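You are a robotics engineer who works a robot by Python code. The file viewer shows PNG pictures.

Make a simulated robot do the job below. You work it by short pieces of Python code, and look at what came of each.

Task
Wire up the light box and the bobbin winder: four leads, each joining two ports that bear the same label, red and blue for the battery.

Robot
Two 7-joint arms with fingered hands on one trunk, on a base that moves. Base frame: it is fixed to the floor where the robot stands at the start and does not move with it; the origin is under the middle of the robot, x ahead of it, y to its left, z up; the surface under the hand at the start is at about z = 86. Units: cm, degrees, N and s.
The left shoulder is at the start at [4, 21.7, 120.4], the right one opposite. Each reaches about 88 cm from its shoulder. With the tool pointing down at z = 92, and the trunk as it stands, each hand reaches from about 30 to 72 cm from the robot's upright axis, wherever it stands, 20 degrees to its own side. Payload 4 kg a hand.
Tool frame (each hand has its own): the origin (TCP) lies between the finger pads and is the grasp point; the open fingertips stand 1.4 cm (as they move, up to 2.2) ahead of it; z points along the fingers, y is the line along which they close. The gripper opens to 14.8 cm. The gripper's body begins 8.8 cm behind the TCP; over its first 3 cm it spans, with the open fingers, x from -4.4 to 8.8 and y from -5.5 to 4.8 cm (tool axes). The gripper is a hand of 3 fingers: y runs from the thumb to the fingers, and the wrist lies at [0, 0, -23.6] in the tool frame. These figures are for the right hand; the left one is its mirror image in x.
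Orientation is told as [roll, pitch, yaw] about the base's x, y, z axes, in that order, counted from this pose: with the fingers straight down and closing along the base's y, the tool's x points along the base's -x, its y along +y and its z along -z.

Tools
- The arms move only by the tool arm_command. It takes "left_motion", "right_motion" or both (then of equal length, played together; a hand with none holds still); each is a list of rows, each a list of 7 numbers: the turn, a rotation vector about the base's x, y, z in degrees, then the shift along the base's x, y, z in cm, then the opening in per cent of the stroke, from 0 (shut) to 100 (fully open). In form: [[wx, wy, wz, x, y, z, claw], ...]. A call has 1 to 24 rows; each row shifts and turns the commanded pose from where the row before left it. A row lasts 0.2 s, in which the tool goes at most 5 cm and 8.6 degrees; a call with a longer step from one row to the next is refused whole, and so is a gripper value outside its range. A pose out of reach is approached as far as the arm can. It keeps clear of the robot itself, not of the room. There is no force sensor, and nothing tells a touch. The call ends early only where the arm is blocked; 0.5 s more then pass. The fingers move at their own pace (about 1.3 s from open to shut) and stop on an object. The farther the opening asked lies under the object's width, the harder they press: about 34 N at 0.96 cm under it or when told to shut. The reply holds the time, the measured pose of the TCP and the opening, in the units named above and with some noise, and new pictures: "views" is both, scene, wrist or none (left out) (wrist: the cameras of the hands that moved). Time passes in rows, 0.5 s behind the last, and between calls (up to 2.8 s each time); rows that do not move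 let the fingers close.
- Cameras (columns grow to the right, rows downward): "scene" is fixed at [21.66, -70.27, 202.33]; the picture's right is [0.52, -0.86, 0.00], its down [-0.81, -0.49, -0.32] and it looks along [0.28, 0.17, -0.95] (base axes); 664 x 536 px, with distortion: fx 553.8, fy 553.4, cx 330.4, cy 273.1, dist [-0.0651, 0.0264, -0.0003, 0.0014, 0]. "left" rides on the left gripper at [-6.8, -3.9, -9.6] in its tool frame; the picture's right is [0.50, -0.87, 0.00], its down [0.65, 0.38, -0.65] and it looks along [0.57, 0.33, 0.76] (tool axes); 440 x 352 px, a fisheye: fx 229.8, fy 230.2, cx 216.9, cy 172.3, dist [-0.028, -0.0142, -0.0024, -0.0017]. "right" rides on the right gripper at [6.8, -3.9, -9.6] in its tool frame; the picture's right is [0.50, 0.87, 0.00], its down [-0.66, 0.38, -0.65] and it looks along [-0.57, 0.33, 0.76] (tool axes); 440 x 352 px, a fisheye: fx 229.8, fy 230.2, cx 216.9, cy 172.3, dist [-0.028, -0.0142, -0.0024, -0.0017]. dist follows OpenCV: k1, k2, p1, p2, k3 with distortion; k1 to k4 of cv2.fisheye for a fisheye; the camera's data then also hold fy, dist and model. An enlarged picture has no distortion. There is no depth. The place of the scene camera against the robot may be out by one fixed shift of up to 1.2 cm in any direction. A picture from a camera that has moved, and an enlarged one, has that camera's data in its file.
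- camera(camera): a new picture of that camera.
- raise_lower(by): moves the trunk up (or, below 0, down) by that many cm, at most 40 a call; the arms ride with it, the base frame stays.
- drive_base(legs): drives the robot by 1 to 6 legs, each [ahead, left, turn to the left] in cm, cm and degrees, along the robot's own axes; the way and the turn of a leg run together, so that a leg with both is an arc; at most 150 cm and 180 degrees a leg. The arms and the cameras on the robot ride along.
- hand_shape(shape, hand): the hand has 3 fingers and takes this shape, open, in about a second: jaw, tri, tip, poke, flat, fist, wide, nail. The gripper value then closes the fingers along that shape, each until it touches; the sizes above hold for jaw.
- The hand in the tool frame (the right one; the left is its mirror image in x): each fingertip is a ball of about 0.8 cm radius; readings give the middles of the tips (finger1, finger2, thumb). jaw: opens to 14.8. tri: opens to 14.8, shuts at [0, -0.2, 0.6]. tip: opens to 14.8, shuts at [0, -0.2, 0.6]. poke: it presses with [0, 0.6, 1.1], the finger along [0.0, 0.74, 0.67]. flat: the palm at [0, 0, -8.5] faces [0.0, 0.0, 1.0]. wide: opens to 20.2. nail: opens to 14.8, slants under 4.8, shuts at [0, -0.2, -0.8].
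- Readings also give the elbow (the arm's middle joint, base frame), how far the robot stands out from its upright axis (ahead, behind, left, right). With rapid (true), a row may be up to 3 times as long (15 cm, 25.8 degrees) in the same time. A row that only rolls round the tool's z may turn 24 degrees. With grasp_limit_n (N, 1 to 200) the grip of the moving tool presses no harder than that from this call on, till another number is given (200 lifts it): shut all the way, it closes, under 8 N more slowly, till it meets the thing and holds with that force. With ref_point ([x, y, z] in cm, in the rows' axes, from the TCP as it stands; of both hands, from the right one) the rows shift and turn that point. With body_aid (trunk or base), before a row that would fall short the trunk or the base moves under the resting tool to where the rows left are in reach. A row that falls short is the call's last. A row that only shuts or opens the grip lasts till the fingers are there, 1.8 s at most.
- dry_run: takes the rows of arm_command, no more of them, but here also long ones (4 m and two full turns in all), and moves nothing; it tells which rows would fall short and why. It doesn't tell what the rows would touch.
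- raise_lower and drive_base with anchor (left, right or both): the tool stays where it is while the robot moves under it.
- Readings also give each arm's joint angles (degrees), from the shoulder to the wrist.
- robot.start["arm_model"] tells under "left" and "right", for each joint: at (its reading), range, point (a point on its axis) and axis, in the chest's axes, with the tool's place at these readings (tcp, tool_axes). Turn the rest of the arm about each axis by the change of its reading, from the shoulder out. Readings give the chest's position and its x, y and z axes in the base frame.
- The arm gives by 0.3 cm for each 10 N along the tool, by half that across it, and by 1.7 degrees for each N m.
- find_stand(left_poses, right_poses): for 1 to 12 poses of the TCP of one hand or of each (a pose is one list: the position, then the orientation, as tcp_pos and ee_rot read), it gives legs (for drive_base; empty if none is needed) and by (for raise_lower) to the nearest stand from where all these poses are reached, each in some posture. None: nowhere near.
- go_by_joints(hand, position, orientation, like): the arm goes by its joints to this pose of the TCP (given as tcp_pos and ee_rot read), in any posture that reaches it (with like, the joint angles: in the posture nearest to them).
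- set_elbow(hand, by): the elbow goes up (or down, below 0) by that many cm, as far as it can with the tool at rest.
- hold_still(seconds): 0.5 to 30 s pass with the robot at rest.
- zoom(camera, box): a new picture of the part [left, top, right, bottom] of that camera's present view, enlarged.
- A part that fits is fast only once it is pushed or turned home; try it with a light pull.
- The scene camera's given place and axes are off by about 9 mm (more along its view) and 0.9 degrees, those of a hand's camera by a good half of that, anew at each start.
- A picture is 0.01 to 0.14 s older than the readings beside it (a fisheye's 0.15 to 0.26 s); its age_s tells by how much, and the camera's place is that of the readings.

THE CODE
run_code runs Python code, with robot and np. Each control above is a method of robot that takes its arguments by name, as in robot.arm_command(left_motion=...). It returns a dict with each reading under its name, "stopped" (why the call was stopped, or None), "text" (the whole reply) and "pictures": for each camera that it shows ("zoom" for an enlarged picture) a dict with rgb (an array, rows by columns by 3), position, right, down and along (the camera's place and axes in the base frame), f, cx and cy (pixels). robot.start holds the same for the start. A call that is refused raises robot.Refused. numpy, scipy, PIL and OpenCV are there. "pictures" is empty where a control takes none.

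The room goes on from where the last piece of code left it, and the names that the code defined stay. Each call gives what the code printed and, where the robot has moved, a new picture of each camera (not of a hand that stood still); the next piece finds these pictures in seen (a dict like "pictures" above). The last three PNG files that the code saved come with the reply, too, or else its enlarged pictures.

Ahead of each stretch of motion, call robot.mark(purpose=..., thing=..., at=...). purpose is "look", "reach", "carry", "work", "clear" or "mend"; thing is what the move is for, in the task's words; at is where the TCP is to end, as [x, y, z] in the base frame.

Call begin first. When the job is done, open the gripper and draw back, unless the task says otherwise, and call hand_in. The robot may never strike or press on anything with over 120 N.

Request:
begin()

```text
The code runs in /workdir/runs/start0.
time_s: 0.0
left_tcp_pos: [44.79, -7.48, 121.22]
left_ee_rot: [0.0, 0.1, 0.0]
left_grip_width: 14.79
left_shape: jaw
left_fingertips: [[-7.05, 4.12, 0.59], [7.05, 4.13, 0.6], [0.0, -8.17, 0.59]]
left_joint angles: [122.0, 0.0, -90.9, 74.0, -100.1, 120.5, -55.3]
left_elbow: [35.16, 18.44, 139.73]
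right_tcp_pos: [37.38, -53.3, 116.94]
right_ee_rot: [0.1, 0.0, -0.2]
right_grip_width: 14.78
right_shape: jaw
right_fingertips: [[7.08, 4.06, 0.65], [-7.12, 4.14, 0.61], [-0.01, -8.19, 0.65]]
right_joint angles: [-7.8, 117.0, 14.5, 90.7, -102.0, 116.2, 58.5]
right_elbow: [9.29, -53.75, 136.97]
trunk travel left (down, up): [-37.5, 13.1]
robot x, y, heading: [-0.07, 0.05, -0.0]
stands out: [54.1, 27.6, 27.6, 62.5]
chest position: [0.46, -0.38, 120.42]
chest axes: [[1.0, 0.0, -0.0037], [0.0, 1.0, 0.0025], [0.0037, -0.0025, 1.0]]
at 0 s; pictures: scene, right, left
```

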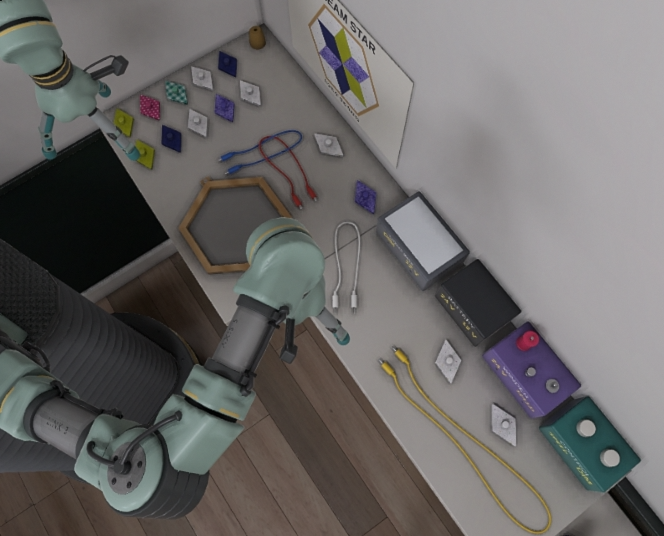

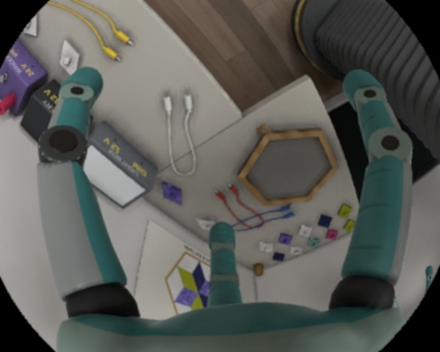

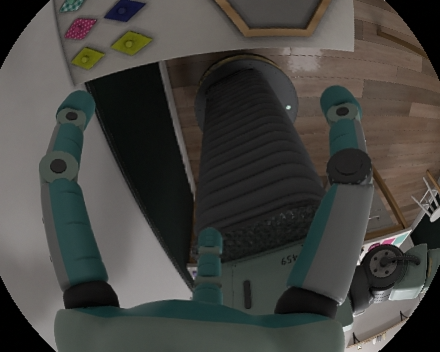

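```python
print(robot.start.keys())
print(robot.start['arm_model'])
for k,v in robot.start['pictures'].items():
    print(k,{a:b for a,b in v.items() if a!='rgb'})
from PIL import Image
def save(p,name,scale=1):
    im=Image.fromarray(p['rgb'])
    if scale!=1: im=im.resize((int(im.width*scale),int(im.height*scale)),Image.LANCZOS)
    im.save(name)
z1=robot.zoom(camera='scene',box=[360,180,530,350])['pictures']['zoom']
z2=robot.zoom(camera='scene',box=[470,310,650,500])['pictures']['zoom']
z3=robot.zoom(camera='scene',box=[200,110,390,330])['pictures']['zoom']
print({a:b for a,b in z1.items() if a!='rgb'}, z1['rgb'].shape)
save(z1,'z1.png');save(z2,'z2.png');save(z3,'z3.png')
```

```text
dict_keys(['stopped', 'text', 'time_s', 'left_tcp_pos', 'left_ee_rot', 'left_grip_width', 'left_shape', 'left_fingertips', 'left_joint angles', 'left_elbow', 'right_tcp_pos', 'right_ee_rot', 'right_grip_width', 'right_shape', 'right_fingertips', 'right_joint angles', 'right_elbow', 'trunk travel left (down, up)', 'robot x, y, heading', 'stands out', 'chest position', 'chest axes', 'pictures', 'arm_model'])
{'left': {'at': [122.0, 0.0, -90.93, 74.02, -100.15, 120.49, -55.3], 'range': [[-66.0, 170.0], [-23.0, 147.0], [-147.0, 147.0], [2.0, 144.0], [-164.0, 164.0], [-164.0, 164.0], [-172.0, 172.0]], 'point': [[3.55, 14.94, 0.06], [3.55, 21.96, 0.04], [12.83, 21.97, 5.88], [34.48, 19.0, 19.47], [39.06, 11.29, 22.23], [43.62, -6.86, 24.8], [43.66, -6.89, 19.3]], 'axis': [[0.0, -1.0, 0.0025], [-0.533, 0.0021, 0.8461], [-0.8461, -0.0013, -0.533], [0.5329, 0.0141, -0.846], [-0.2412, 0.9609, -0.1359], [0.4894, 0.7141, 0.5005], [-0.0067, 0.0042, 1.0]], 'slides': [False, False, False, False, False, False, False], 'tcp': [43.78, -6.96, 1.23], 'tool_axes': [[-1.0, -0.0002, -0.0067], [-0.0002, 1.0, -0.0042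], [0.0067, -0.0042, -1.0]]}, 'right': {'at': [-7.77, 117.01, 14.49, 90.73, -102.0, 116.22, 58.48], 'range': [[-66.0, 170.0], [-23.0, 147.0], [-147.0, 147.0], [2.0, 144.0], [-164.0, 164.0], [-164.0, 164.0], [-172.0, 172.0]], 'point': [[3.55, -14.34, 0.13], [3.55, -21.36, 0.15], [4.21, -31.11, 5.11], [8.71, -53.51, 16.95], [17.71, -55.07, 19.09], [36.38, -52.71, 20.75], [36.42, -52.73, 15.25]], 'axis': [[0.0, -1.0, 0.0025], [-0.9913, 0.0003, 0.1315], [0.0597, -0.8898, 0.4523], [-0.1347, 0.4418, 0.8869], [0.9882, 0.1252, 0.0877], [0.4573, 0.7355, -0.4999], [0.0071, -0.0041, -1.0]], 'slides': [False, False, False, False, False, False, False], 'tcp': [36.54, -52.8, -2.82], 'tool_axes': [[-1.0, 0.0014, -0.0071], [0.0014, 1.0, -0.0041], [0.0071, -0.0041, -1.0]]}}
scene {'position': array([ 21.66, -70.27, 202.33]), 'right': array([ 0.5178, -0.8555,  0.    ]), 'down': array([-0.8099, -0.4901, -0.3223]), 'along': array([ 0.2758,  0.1669, -0.9466]), 'f': 553.8, 'cx': 330.4, 'cy': 273.1, 'fy': 553.4, 'dist': array([-0.0651,  0.0264, -0.0003,  0.0014,  0.    ]), 'model': 'radial', 'age_s': 0.093}
right {'position': array([ 30.56, -57.47, 126.55]), 'right': array([-4.988e-01,  8.667e-01,  4.000e-04]), 'down': array([0.6572, 0.3778, 0.6522]), 'along': array([ 0.5651,  0.3256, -0.7581]), 'f': 229.8, 'cx': 216.9, 'cy': 172.3, 'fy': 230.2, 'dist': array([-0.028 , -0.0142, -0.0024, -0.0017]), 'model': 'fisheye', 'age_s': 0.177}
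left {'position': array([ 51.53, -11.33, 130.86]), 'right': array([-0.4993, -0.8664, -0.0011]), 'down': array([-0.6555,  0.3769,  0.6544]), 'along': array([-0.5665,  0.3274, -0.7562]), 'f': 229.8, 'cx': 216.9, 'cy': 172.3, 'fy': 230.2, 'dist': array([-0.028 , -0.0142, -0.0024, -0.0017]), 'model': 'fisheye', 'age_s': 0.189}
{'position': array([ 21.66, -70.27, 202.33]), 'right': array([ 0.5178, -0.8555,  0.    ]), 'down': array([-0.8099, -0.4901, -0.3223]), 'along': array([ 0.2758,  0.1669, -0.9466]), 'f': 1731.2, 'cx': -28.8, 'cy': 293.5, 'age_s': 0.093} (536, 664, 3)
at 0 s; pictures: z1.png, z2.png, z3.png
```

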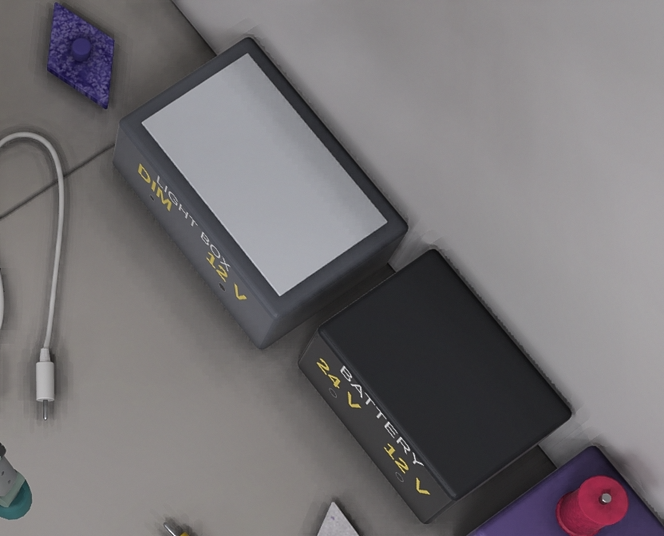

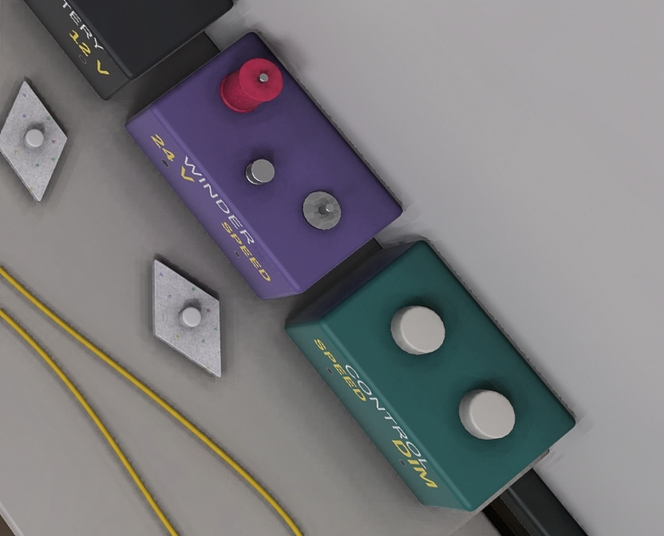

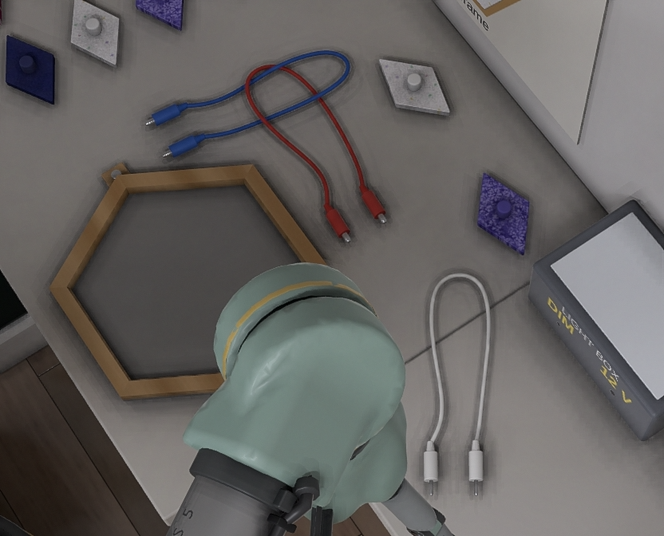

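```python
def zoom(cam,box,name=None):
    p=robot.zoom(camera=cam,box=box)['pictures']['zoom']
    if name: save(p,name)
    return p
za=zoom('scene',[212,125,322,215],'z1.png')
zb=zoom('scene',[320,280,430,390],'z2.png')
zc=zoom('scene',[370,215,480,345],'z3.png')
```

```text
at 0 s; pictures: z1.png, z2.png, z3.png
```

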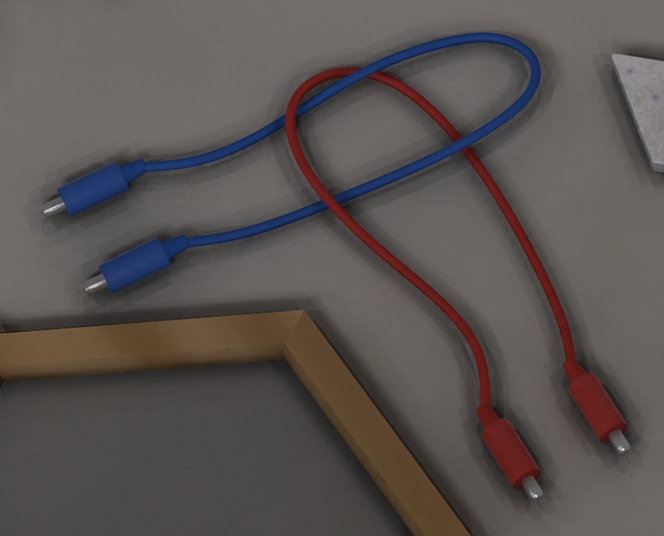

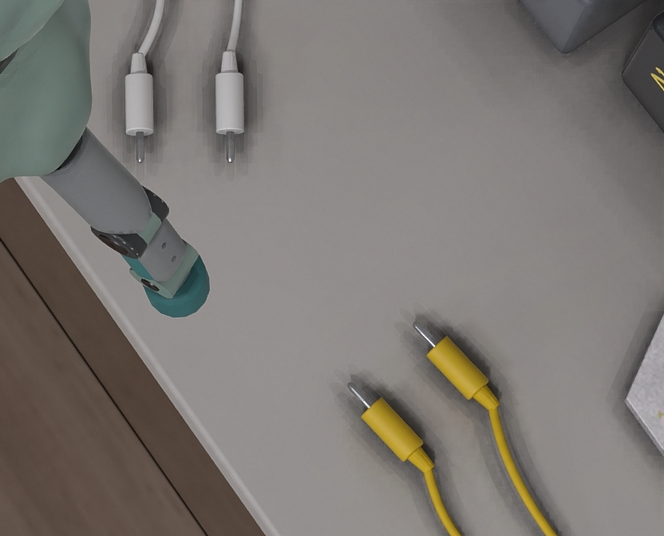

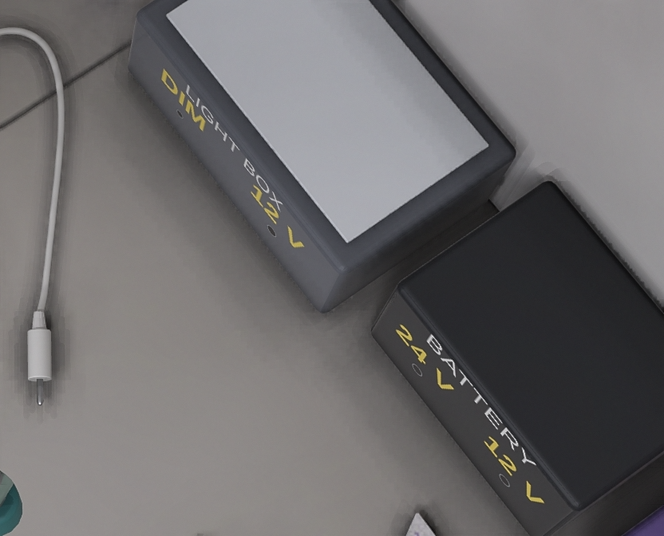

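```python
import cv2
from scipy.spatial.transform import Rotation as Rot
np.set_printoptions(precision=3,suppress=True)
def camR(p): return np.array([p['right'],p['down'],p['along']])
def Kof(p): return np.array([[p['f'],0,p['cx']],[0,p.get('fy',p['f']),p['cy']],[0,0,1.]])
def proj(p,X):
    X=np.atleast_2d(np.array(X,float)); Xc=(X-p['position'])@camR(p).T
    m=p.get('model')
    if m=='fisheye':
        r=np.hypot(Xc[:,0],Xc[:,1]); th=np.arctan2(r,Xc[:,2]); k=p['dist']
        thd=th*(1+k[0]*th**2+k[1]*th**4+k[2]*th**6+k[3]*th**8)
        s=thd/np.maximum(r,1e-9)
        return np.c_[p['f']*Xc[:,0]*s+p['cx'],p['fy']*Xc[:,1]*s+p['cy']]
    if m=='radial':
        return cv2.projectPoints(Xc.reshape(-1,1,3),np.zeros(3),np.zeros(3),Kof(p),np.array(p['dist']))[0].reshape(-1,2)
    return np.c_[p['f']*Xc[:,0]/Xc[:,2]+p['cx'],p.get('fy',p['f'])*Xc[:,1]/Xc[:,2]+p['cy']]
def ray(p,uv):
    uv=np.array(uv,float).reshape(1,1,2); m=p.get('model')
    if m=='fisheye': n=cv2.fisheye.undistortPoints(uv,Kof(p),np.array(p['dist'])).ravel()
    elif m=='radial': n=cv2.undistortPoints(uv,Kof(p),np.array(p['dist'])).ravel()
    else: n=np.array([(uv[0,0,0]-p['cx'])/p['f'],(uv[0,0,1]-p['cy'])/p.get('fy',p['f'])])
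    d=camR(p).T@np.array([n[0],n[1],1]); return d/np.linalg.norm(d)
def onz(p,uv,z):
    d=ray(p,uv); return p['position']+d*(z-p['position'][2])/d[2]
def onx(p,uv,x):
    d=ray(p,uv); return p['position']+d*(x-p['position'][0])/d[0]
def tri(obs):
    A=np.zeros((3,3));b=np.zeros(3);rs=[]
    for p,uv in obs:
        d=ray(p,uv);M=np.eye(3)-np.outer(d,d);A+=M;b+=M@p['position'];rs.append((M,p['position']))
    X=np.linalg.solve(A,b); return X,[float(np.linalg.norm(M@(X-o))) for M,o in rs]
def ortho(p,xr,yr,z,s,name,grid=10):
    # up = +x, left = +y
    H=int((xr[1]-xr[0])*s);W=int((yr[1]-yr[0])*s)
    yy,xx=np.meshgrid(yr[1]-np.arange(W)/s,xr[1]-np.arange(H)/s)
    uv=proj(p,np.c_[xx.ravel(),yy.ravel(),np.full(xx.size,z)]).astype(np.float32)
    im=cv2.remap(p['rgb'],uv[:,0].reshape(H,W),uv[:,1].reshape(H,W),cv2.INTER_CUBIC).copy()
    for x in np.arange(np.ceil(xr[0]/grid)*grid,xr[1],grid):
        v=int((xr[1]-x)*s); cv2.line(im,(0,v),(12,v),(0,255,0),1); cv2.putText(im,'%g'%x,(14,v+4),0,0.4,(0,255,0),1)
        for y in np.arange(np.ceil(yr[0]/grid)*grid,yr[1],grid):
            cv2.circle(im,(int((yr[1]-y)*s),v),1,(0,255,0),-1)
    for y in np.arange(np.ceil(yr[0]/grid)*grid,yr[1],grid):
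        u=int((yr[1]-y)*s); cv2.line(im,(u,0),(u,12),(0,255,0),1); cv2.putText(im,'%g'%y,(u-12,24),0,0.4,(0,255,0),1)
    Image.fromarray(im).save(name)
S0=robot.start['pictures']['scene']; R0=robot.start['pictures']['right']
ortho(S0,(20,95),(-135,15),86,8,'o1.png')
zd=zoom('scene',[385,240,425,290],'z2.png')
ze=zoom('scene',[435,290,485,345],'z3.png')
print(zd['f'],ze['f'])
```

```text
5921.5 5364.4
at 0 s; pictures: o1.png, z2.png, z3.png
```

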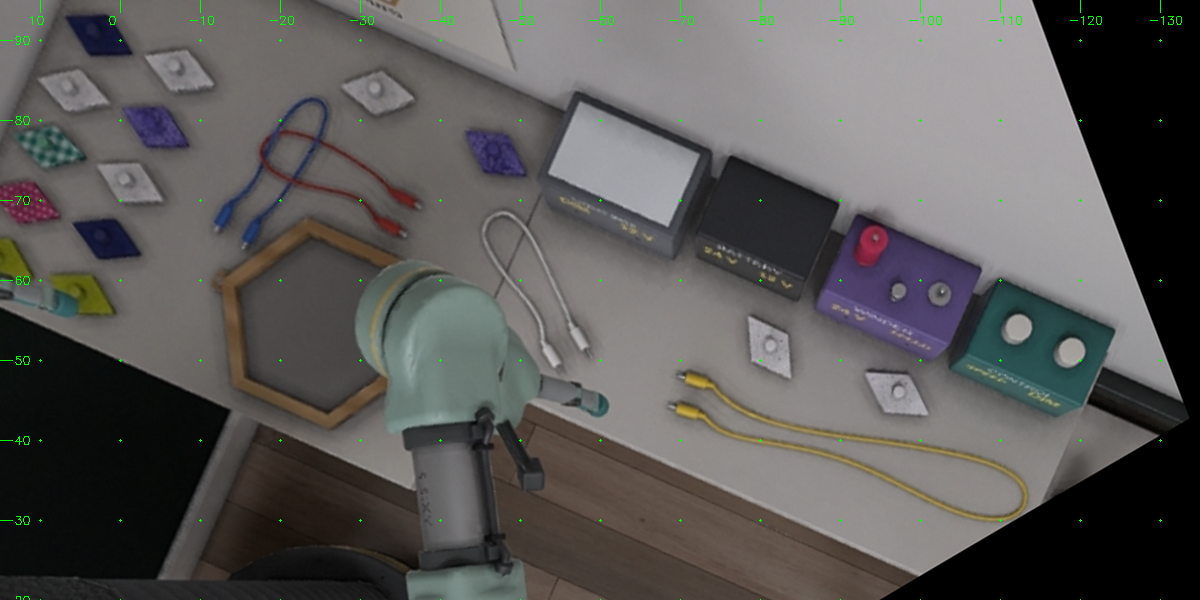

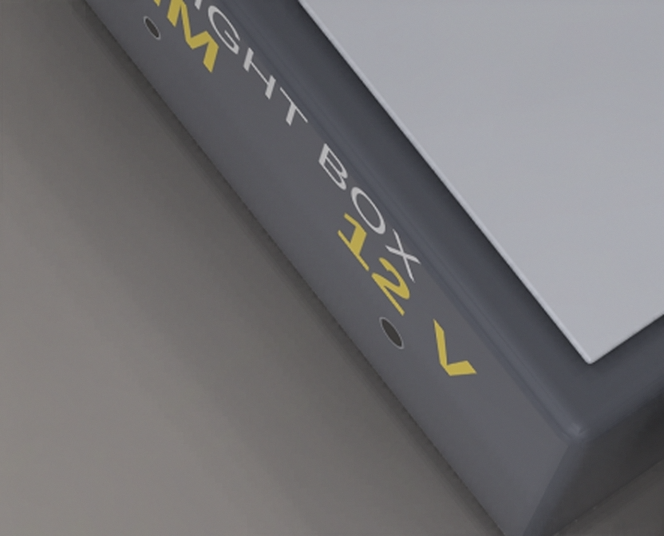

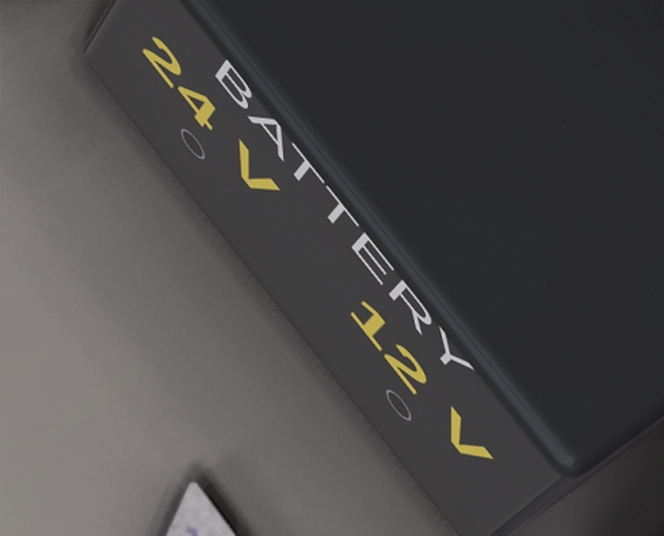

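```python
def mkT(th):
    c,s=np.cos(np.radians(th)),np.sin(np.radians(th)); return np.array([[c,-s,0],[s,c,0],[0,0,1.]])
TH=-23.6; RT=mkT(TH)
def B(P): return np.array(P,float)@RT.T   # table->base
def T(P): return np.array(P,float)@RT     # base->table
def orthoT(p,xr,yr,z,s,name,grid=10):
    H=int((xr[1]-xr[0])*s);W=int((yr[1]-yr[0])*s)
    yy,xx=np.meshgrid(yr[1]-np.arange(W)/s,xr[1]-np.arange(H)/s)
    P=B(np.c_[xx.ravel(),yy.ravel(),np.full(xx.size,z)])
    uv=proj(p,P).astype(np.float32)
    if p.get('model')!='fisheye': uv[((P-p['position'])@p['along'])<0]=-100
    im=cv2.remap(p['rgb'],uv[:,0].reshape(H,W),uv[:,1].reshape(H,W),cv2.INTER_CUBIC).copy()
    for x in np.arange(np.ceil(xr[0]/grid)*grid,xr[1],grid):
        v=int((xr[1]-x)*s); cv2.line(im,(0,v),(12,v),(0,255,0),1); cv2.putText(im,'%g'%x,(14,v+4),0,0.4,(0,255,0),1)
        for y in np.arange(np.ceil(yr[0]/grid)*grid,yr[1],grid):
            cv2.circle(im,(int((yr[1]-y)*s),v),1,(0,255,0),-1)
    for y in np.arange(np.ceil(yr[0]/grid)*grid,yr[1],grid):
        u=int((yr[1]-y)*s); cv2.line(im,(u,0),(u,12),(0,255,0),1); cv2.putText(im,'%g'%y,(u-12,24),0,0.4,(0,255,0),1)
    Image.fromarray(im).save(name)
orthoT(S0,(35,105),(-105,50),86,8,'o1.png')
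zr1=zoom('right',[140,70,310,240],'z2.png')
zr2=zoom('right',[0,0,180,220],'z3.png')
```

```text
at 0 s; pictures: o1.png, z2.png, z3.png
```

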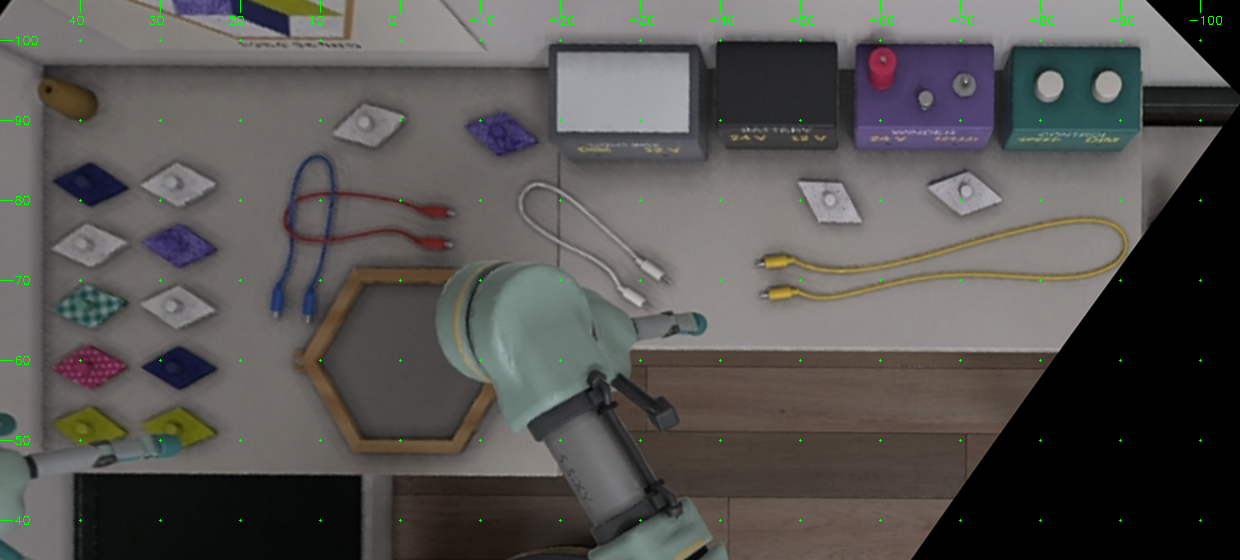

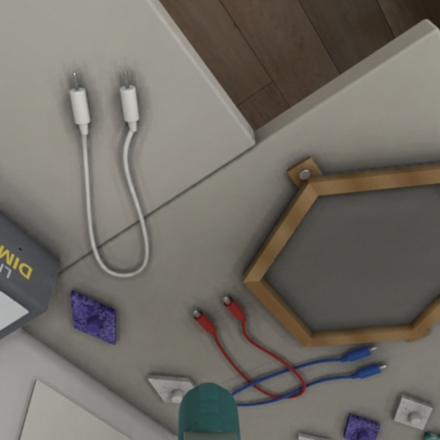

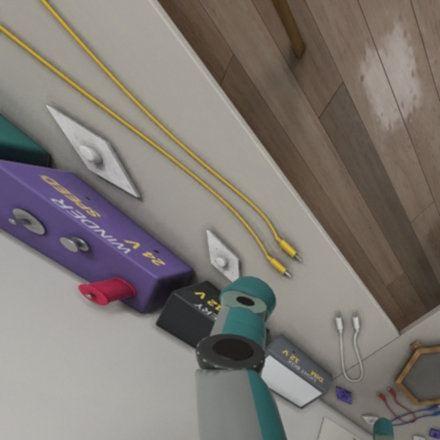

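```python
a=zoom('scene',[0,30,170,190],'z1.png')
b=zoom('left',[260,100,440,352],'z2.png')
c=zoom('right',[100,0,340,140],'z3.png')
print(T(onz(zr2,(297,52),0)),T(onz(zr2,(280,0),0)))
```

```text
[ 46.222 -96.957   0.   ] [  43.399 -105.804    0.   ]
at 0 s; pictures: z1.png, z2.png, z3.png
```

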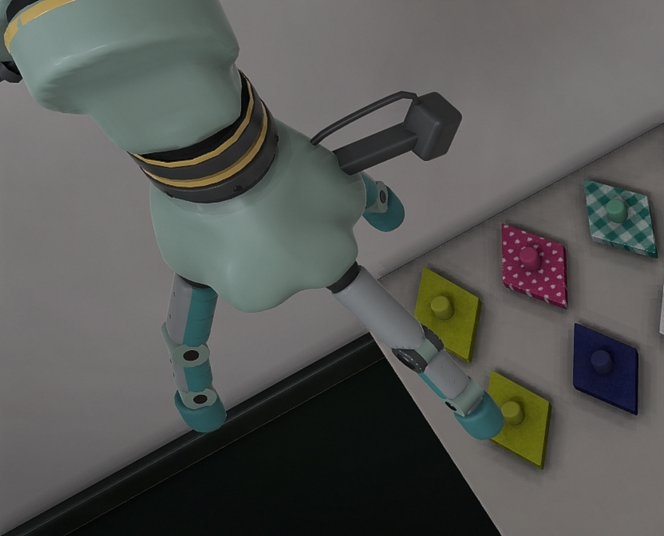

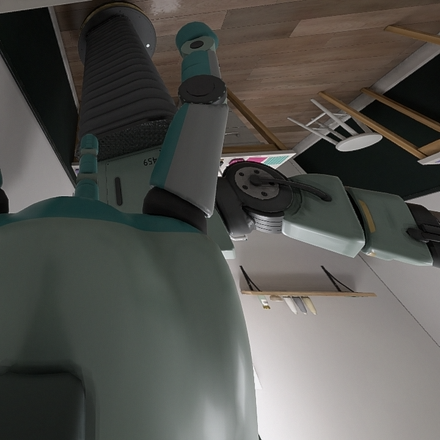

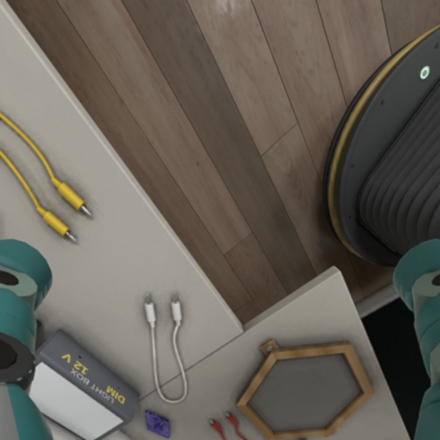

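```python
pb=zoom('scene',[215,148,245,178],'z1.png')
pr=zoom('scene',[288,182,322,214],'z2.png')
pw=zoom('scene',[328,286,362,316],'z3.png')
for p in (pb,pr,pw): print(p['f'],p['cx'],p['cy'])
```

```text
8417.0 1866.8 1951.7
8417.0 718.8 1412.2
8417.0 110.4 -156.5
at 0 s; pictures: z1.png, z2.png, z3.png
```

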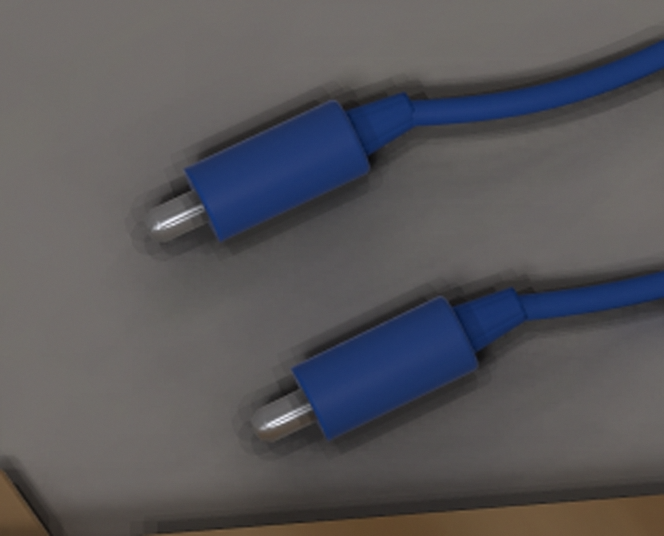

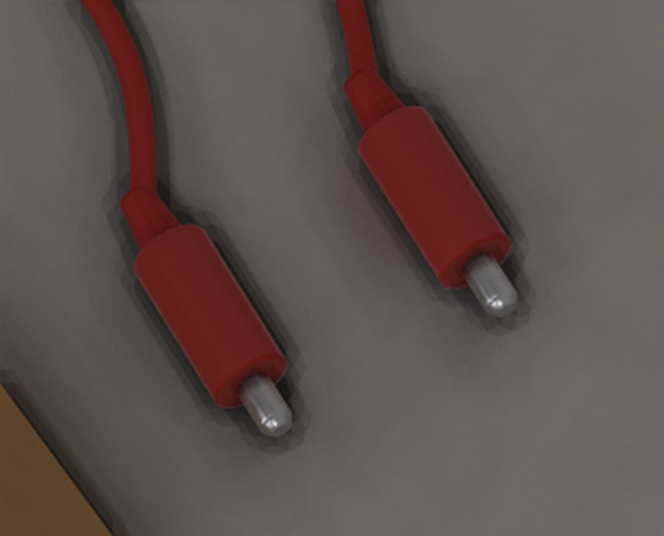

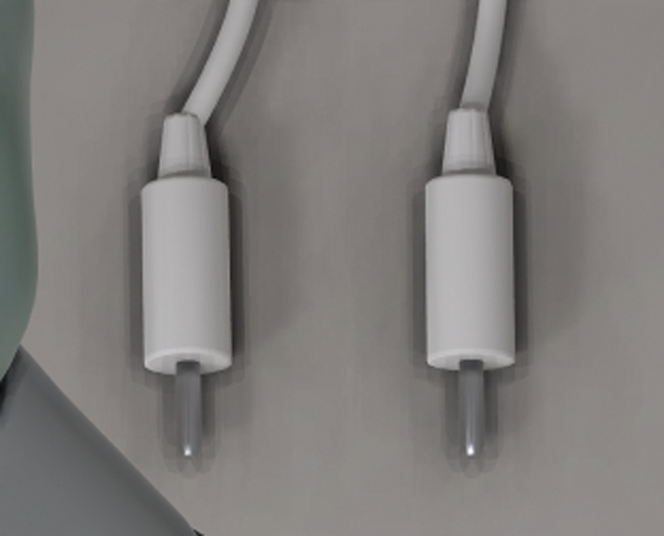

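```python
def st(r,h='right'):
    print('t',r['time_s'],'stopped',r['stopped'],h,'tcp',r[h+'_tcp_pos'],'T',T(r[h+'_tcp_pos']),'rot',r[h+'_ee_rot'],'w',r[h+'_grip_width'])
    print('   tips',r[h+'_fingertips'],'q',r[h+'_joint angles'],'elbow',T(r[h+'_elbow']))
wp=T(onz(pw,(470,270),86.65)); print(wp, T(onz(pw,(187,275),86.65)))
robot.mark(purpose='reach',thing='white lead',at=list(B(wp)))
r=robot.hand_shape(shape='nail',hand='right'); st(r)
r=robot.arm_command(right_motion=[[0,0,0,0,0,0,22]],views='wrist'); st(r); print(r['text'])
a=zoom('right',[110,70,330,290],'z1.png')
```

```text
[ 71.185 -31.751  86.65 ] [ 67.842 -29.482  86.65 ]
t 0.9 stopped None right tcp [37.35, -53.3, 116.98] T [ 55.565 -33.889 116.98 ] rot [0.1, 0.1, -0.2] w 14.78
   tips [[7.08, 4.06, 0.65], [-7.12, 4.14, 0.61], [-0.01, -8.19, 0.65]] q [-7.7, 117.0, 14.4, 90.7, -102.0, 116.3, 58.3] elbow [ 29.934 -45.611 136.99 ]
t 4.5 stopped None right tcp [37.22, -53.38, 117.03] T [ 55.478 -34.014 117.03 ] rot [0.1, 0.1, -0.2] w 3.21
   tips [[2.11, 1.17, -0.8], [-2.11, 1.19, -0.85], [-0.07, -2.44, -0.83]] q [-7.4, 117.1, 14.3, 90.8, -102.0, 116.5, 58.4] elbow [ 29.778 -45.679 137.44 ]
time_s: 4.5
left_tcp_pos: [44.75, -7.49, 121.2]
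left_ee_rot: [0.1, 0.2, 0.0]
left_grip_width: 14.79
left_shape: jaw
left_fingertips: [[-7.05, 4.12, 0.59], [7.05, 4.13, 0.6], [0.0, -8.17, 0.59]]
left_joint angles: [122.0, -0.1, -91.0, 74.0, -100.1, 120.5, -55.3]
left_elbow: [35.16, 18.44, 139.73]
right_tcp_pos: [37.22, -53.38, 117.03]
right_ee_rot: [0.1, 0.1, -0.2]
right_grip_width: 3.21
right_shape: nail
right_fingertips: [[2.11, 1.17, -0.8], [-2.11, 1.19, -0.85], [-0.07, -2.44, -0.83]]
right_joint angles: [-7.4, 117.1, 14.3, 90.8, -102.0, 116.5, 58.4]
right_elbow: [9.0, -53.78, 137.44]
right joints allow a turn about the tool's z of: [120.0, -230.0]
trunk travel left (down, up): [-37.5, 13.1]
robot x, y, heading: [-0.07, 0.05, -0.0]
stands out: [54.1, 27.6, 27.6, 61.7]
chest position: [0.45, -0.38, 120.42]
chest axes: [[1.0, 0.0, -0.0037], [0.0, 1.0, 0.0025], [0.0037, -0.0025, 1.0]]
at 4 s; pictures: scene, right, z1.png
```

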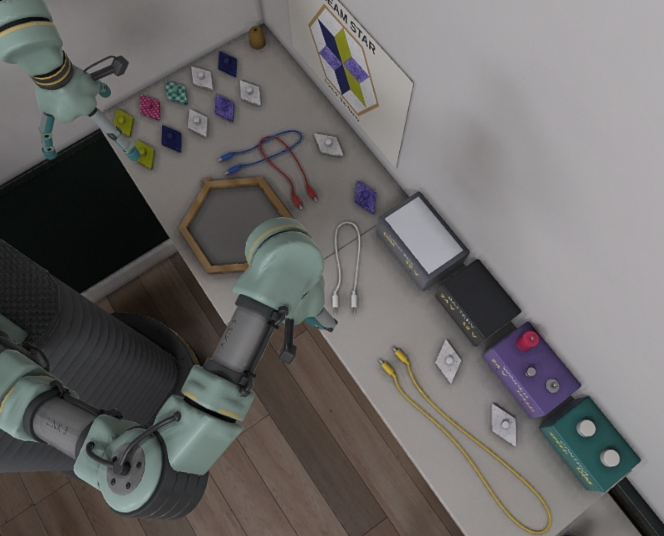

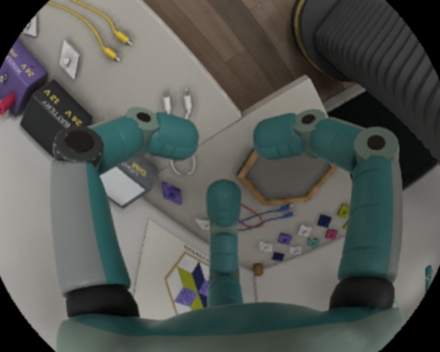

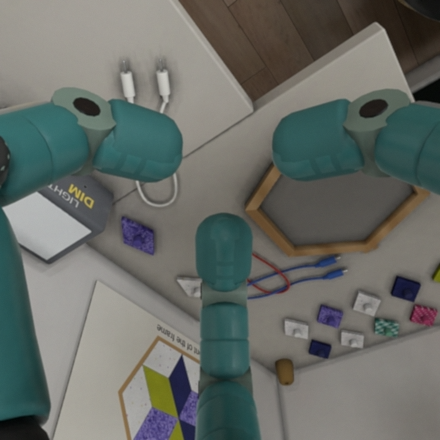

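```python
import time
a=zoom('right',[120,95,220,195],'z1.png')
b=zoom('scene',[295,295,350,345],'z2.png')
c=zoom('scene',[485,345,625,495],'z3.png')
# battery: bottom edge and ports
for nm,p,bot,ports in (('bat',ze,[(88,62),(455,532)],[(192,144),(398,405)]),('light',zd,[(90,5),(500,530)],[(152,28),(392,333)])):
    e=[T(onz(p,u,86)) for u in bot]; print(nm,e)
    X=np.mean([q[0] for q in e])
    for u in ports:
        d=T(ray(p,u)); o=T(p['position']); print('  port',o+d*(X-o[0])/d[0])
d=T(ray(ze,(570,470))); o=T(ze['position']); print('bat top',o+d*(86.7-o[0])/d[0])
d=T(ray(zd,(575,435))); print('light top',o+d*(85.5-o[0])/d[0])
print(tri([(pw,(470,270)),(zr1,(79,107))]),tri([(pw,(187,275)),(zr1,(129,104))]))
```

```text
bat [array([ 86.456, -41.001,  86.   ]), array([ 86.306, -54.039,  86.   ])]
  port [ 86.381 -44.086  88.322]
  port [ 86.381 -51.213  88.159]
light [array([ 84.974, -23.764,  86.   ]), array([ 84.861, -37.919,  86.   ])]
  port [ 84.918 -25.601  88.503]
  port [ 84.918 -33.712  88.356]
bat top [ 86.7   -54.517  93.228]
light top [ 85.5   -38.09   91.605]
(array([ 55.045, -56.703,  76.853]), [0.1986662794008119, 0.1986662794008021]) (array([ 53.6  , -52.372,  73.601]), [0.011075650509607198, 0.01107565050959846])
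at 4 s; pictures: z1.png, z2.png, z3.png
```

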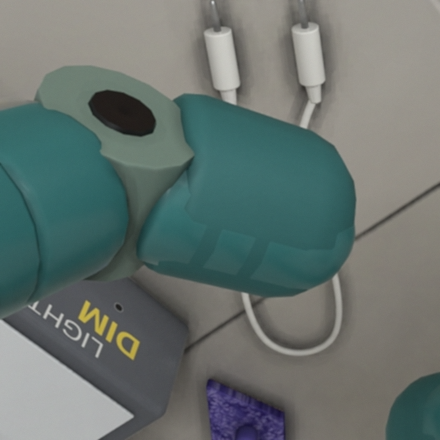

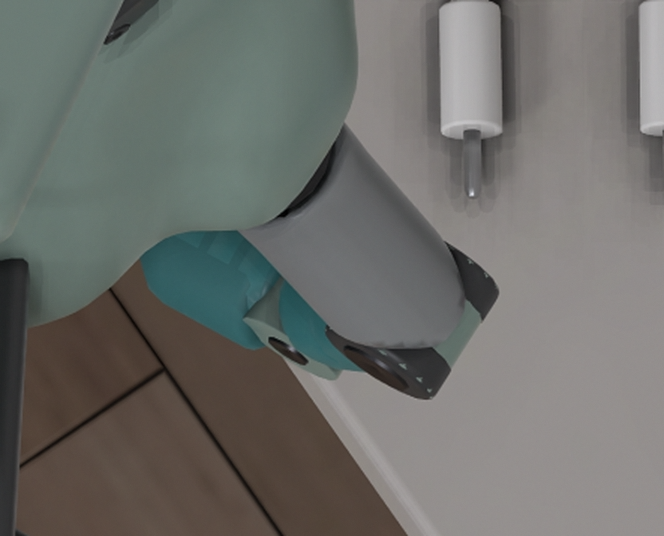

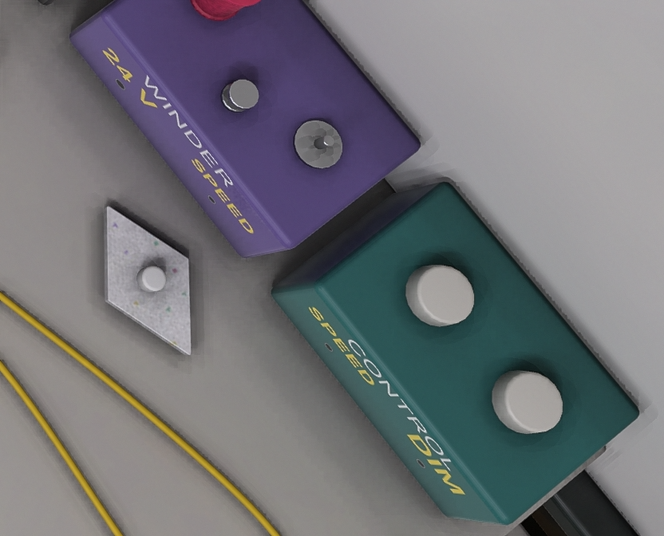

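```python
L0=robot.start['pictures']['left']
orthoT(L0,(-120,100),(-180,60),0,3.5,'o1.png',grid=20)
orthoT(seen['right'],(-20,100),(-180,60),0,3.5,'o2.png',grid=20)
zl=zoom('left',[350,150,440,260],'z3.png')
```

```text
at 4 s; pictures: o1.png, o2.png, z3.png
```

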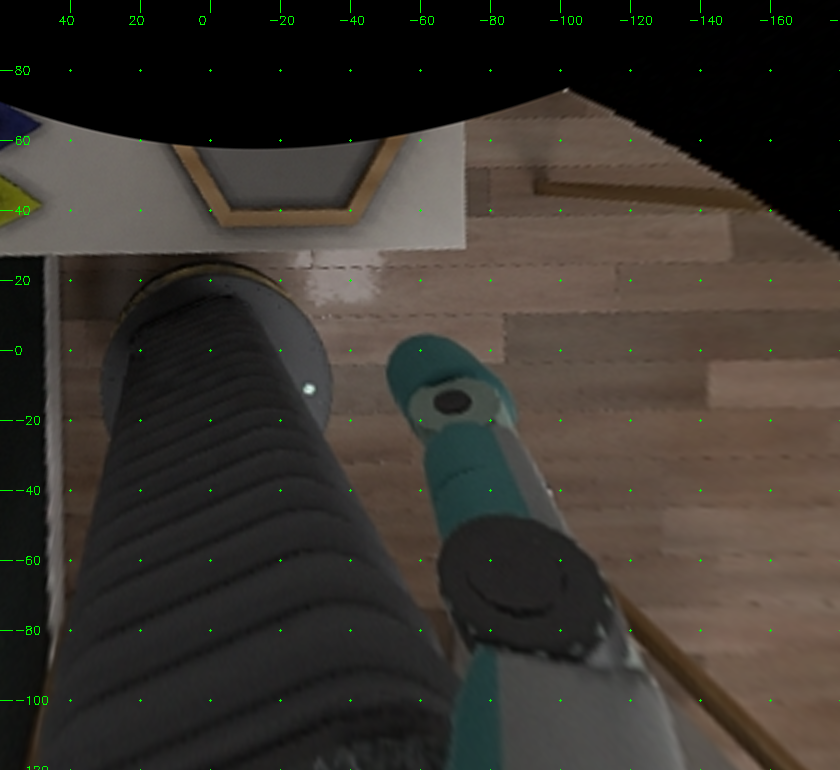

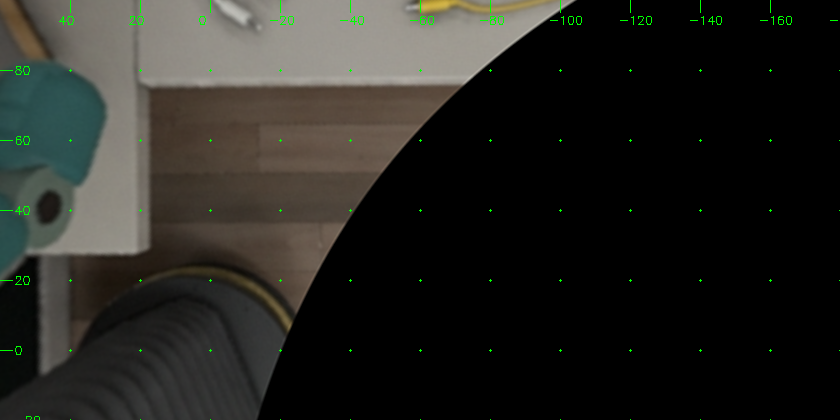

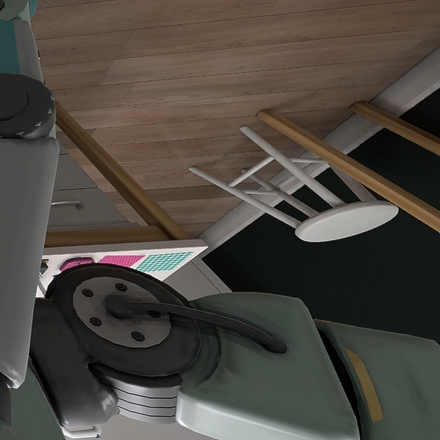

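```python
from scipy.optimize import least_squares
AM=robot.start['arm_model']
R_DOWN=np.array([[-1,0,0],[0,1,0],[0,0,-1.]])
def Rof(e): return Rot.from_euler('xyz',e,degrees=True).as_matrix()@R_DOWN
def eul(R): return Rot.from_matrix(R@R_DOWN.T).as_euler('xyz',degrees=True)
def fk(h,q):
    m=AM[h]; R=np.eye(3); t=np.zeros(3); pts=[]
    for i in range(7):
        a=np.array(m['axis'][i]);a/=np.linalg.norm(a);p=np.array(m['point'][i])
        pts.append(R@p+t)
        Ri=Rot.from_rotvec(a*np.radians(q[i]-m['at'][i])).as_matrix()
        t=R@(p-Ri@p)+t; R=R@Ri
    return R@np.array(m['tcp'])+t, R@np.array(m['tool_axes']).T, np.array(pts)
def gripR(psi,al,h='right',top='thumb',pitch=0):
    # table-frame tool axes for a plug pointing at azimuth psi, hand leaning al from the vertical
    p,a=np.radians(psi),np.radians(al)
    z=np.array([np.sin(a)*np.cos(p),np.sin(a)*np.sin(p),-np.cos(a)]); u=np.array([np.cos(a)*np.cos(p),np.cos(a)*np.sin(p),np.sin(a)])
    y=-u; x=np.cross(y,z); R=np.c_[x,y,z]
    if top!='thumb': R=R@mkT(-120 if h=='right' else 120)
    return R
def ik(h,stand,P,R,n=14,q0=None,seed=0,zc=120.42):
    # stand: table-frame X,Y,heading
    Rb=mkT(stand[2]); c=np.array([stand[0],stand[1],0])+Rb@np.array([0.53,-0.43,zc])
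    Pc=Rb.T@(np.array(P)-c); Rc=Rb.T@R
    rg=np.array(AM[h]['range']); rng=np.random.default_rng(seed); out=[]
    def f(q):
        p,r,_=fk(h,q); return np.r_[p-Pc,Rot.from_matrix(r@Rc.T).as_rotvec()*30]
    for k in range(n):
        s=np.clip(q0,rg[:,0]+1,rg[:,1]-1) if (q0 is not None and k==0) else rng.uniform(rg[:,0],rg[:,1])
        o=least_squares(f,s,bounds=(rg[:,0],rg[:,1]),max_nfev=40,x_scale=30)
        if o.cost<1e-3:
            q=o.x; pts=fk(h,q)[2]@Rb.T+c
            out.append((np.min(np.r_[q-rg[:,0],rg[:,1]-q]),q,pts[3]))
    return sorted(out,key=lambda t:-t[0])
print(fk('right',[-7.4,117.1,14.3,90.8,-102.0,116.5,58.4])[:2])
print(gripR(0,55,'right','f1')@np.array([.866,.5,0]),gripR(0,55,'left','f1')@np.array([-.866,.5,0]))
for nm,p,a,b in (('w1',pw,(470,180),(470,455)),('w2',pw,(185,180),(188,455)),('r1',pr,(393,122),(502,310)),('r2',pr,(168,240),(276,430)),('b1',pb,(352,135),(150,230)),('b2',pb,(460,332),(255,428))):
    A,Bq=T(onz(p,a,86.65)),T(onz(p,b,86.65)); d=Bq-A; print(nm,A,Bq,np.linalg.norm(d),np.degrees(np.arctan2(d[1],d[0])))
t=time.time()
for h,stand in (('left',(26,-58,0)),('right',(26,-50,0))):
  for nm,P,psi in (('white',(71.5,-31.3,87.5),-124),('CSP',(82,-79,89),0),('LDIM',(81,-25,89),0),('yel',(72,-47,87.5),90)):
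    for top in ('thumb','f1'):
        o=ik(h,stand,P,gripR(psi,55,h,top),n=6)
        print(h,nm,top,[(round(m),np.round(q).astype(int).tolist(),np.round(e).astype(int).tolist()) for m,q,e in o[:2]])
print(time.time()-t)
```

```text
(array([ 36.413, -52.768,  -2.665]), array([[-1.   ,  0.003,  0.006],
       [ 0.003,  1.   , -0.004],
       [-0.006, -0.004, -1.   ]]))
[ 0.574 -0.     0.819] [0.574 0.    0.819]
w1 [ 71.972 -30.667  86.65 ] [ 69.585 -33.953  86.65 ] 4.061210676285788 -126.0091821631011
w2 [ 68.637 -28.313  86.65 ] [ 66.32  -31.649  86.65 ] 4.060935544550294 -124.78423900978794
r1 [78.665 -3.603 86.65 ] [78.214 -7.182 86.65 ] 3.6077009441792858 -97.17665400337974
r2 [74.727 -3.278 86.65 ] [74.279 -6.861 86.65 ] 3.6109498862405403 -97.13264943051388
b1 [68.652 14.72  86.65 ] [65.182 15.1   86.65 ] 3.491020678193947 173.74580456521397
b2 [68.175 10.784 86.65 ] [64.69 11.19 86.65] 3.509374008448347 173.37111272703075
left white thumb [(14, [87, 3, 133, 57, -58, -139, 56], [66, -32, 117]), (13, [83, 1, 123, 57, 14, 151, 118], [66, -34, 115])]
left white f1 []
left CSP thumb []
left CSP f1 [(3, [54, -20, -81, 69, 142, 108, -73], [58, -52, 102])]
left LDIM thumb [(0, [87, 63, -124, 120, 164, 62, 88], [49, -5, 118])]
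left LDIM f1 [(2, [94, 60, -134, 120, 162, 62, -25], [50, -6, 120]), (0, [101, -9, 147, 120, 8, -91, -59], [66, -40, 125])]
left yel thumb []
left yel f1 []
right white thumb []
right white f1 []
right CSP thumb [(1, [87, 55, -125, 120, 163, 70, 89], [53, -100, 118])]
right CSP f1 [(4, [98, 48, -142, 120, 160, 70, -17], [56, -98, 122]), (0, [97, -23, 140, 120, 14, -90, -46], [64, -59, 122])]
right LDIM thumb []
right LDIM f1 []
right yel thumb [(44, [46, 31, -61, 100, -109, 62, -60], [55, -88, 99]), (44, [41, 28, -53, 100, -115, 70, -63], [54, -87, 97])]
right yel f1 []
6.488452911376953
at 4 s; pictures: none, as the robot has not moved
```

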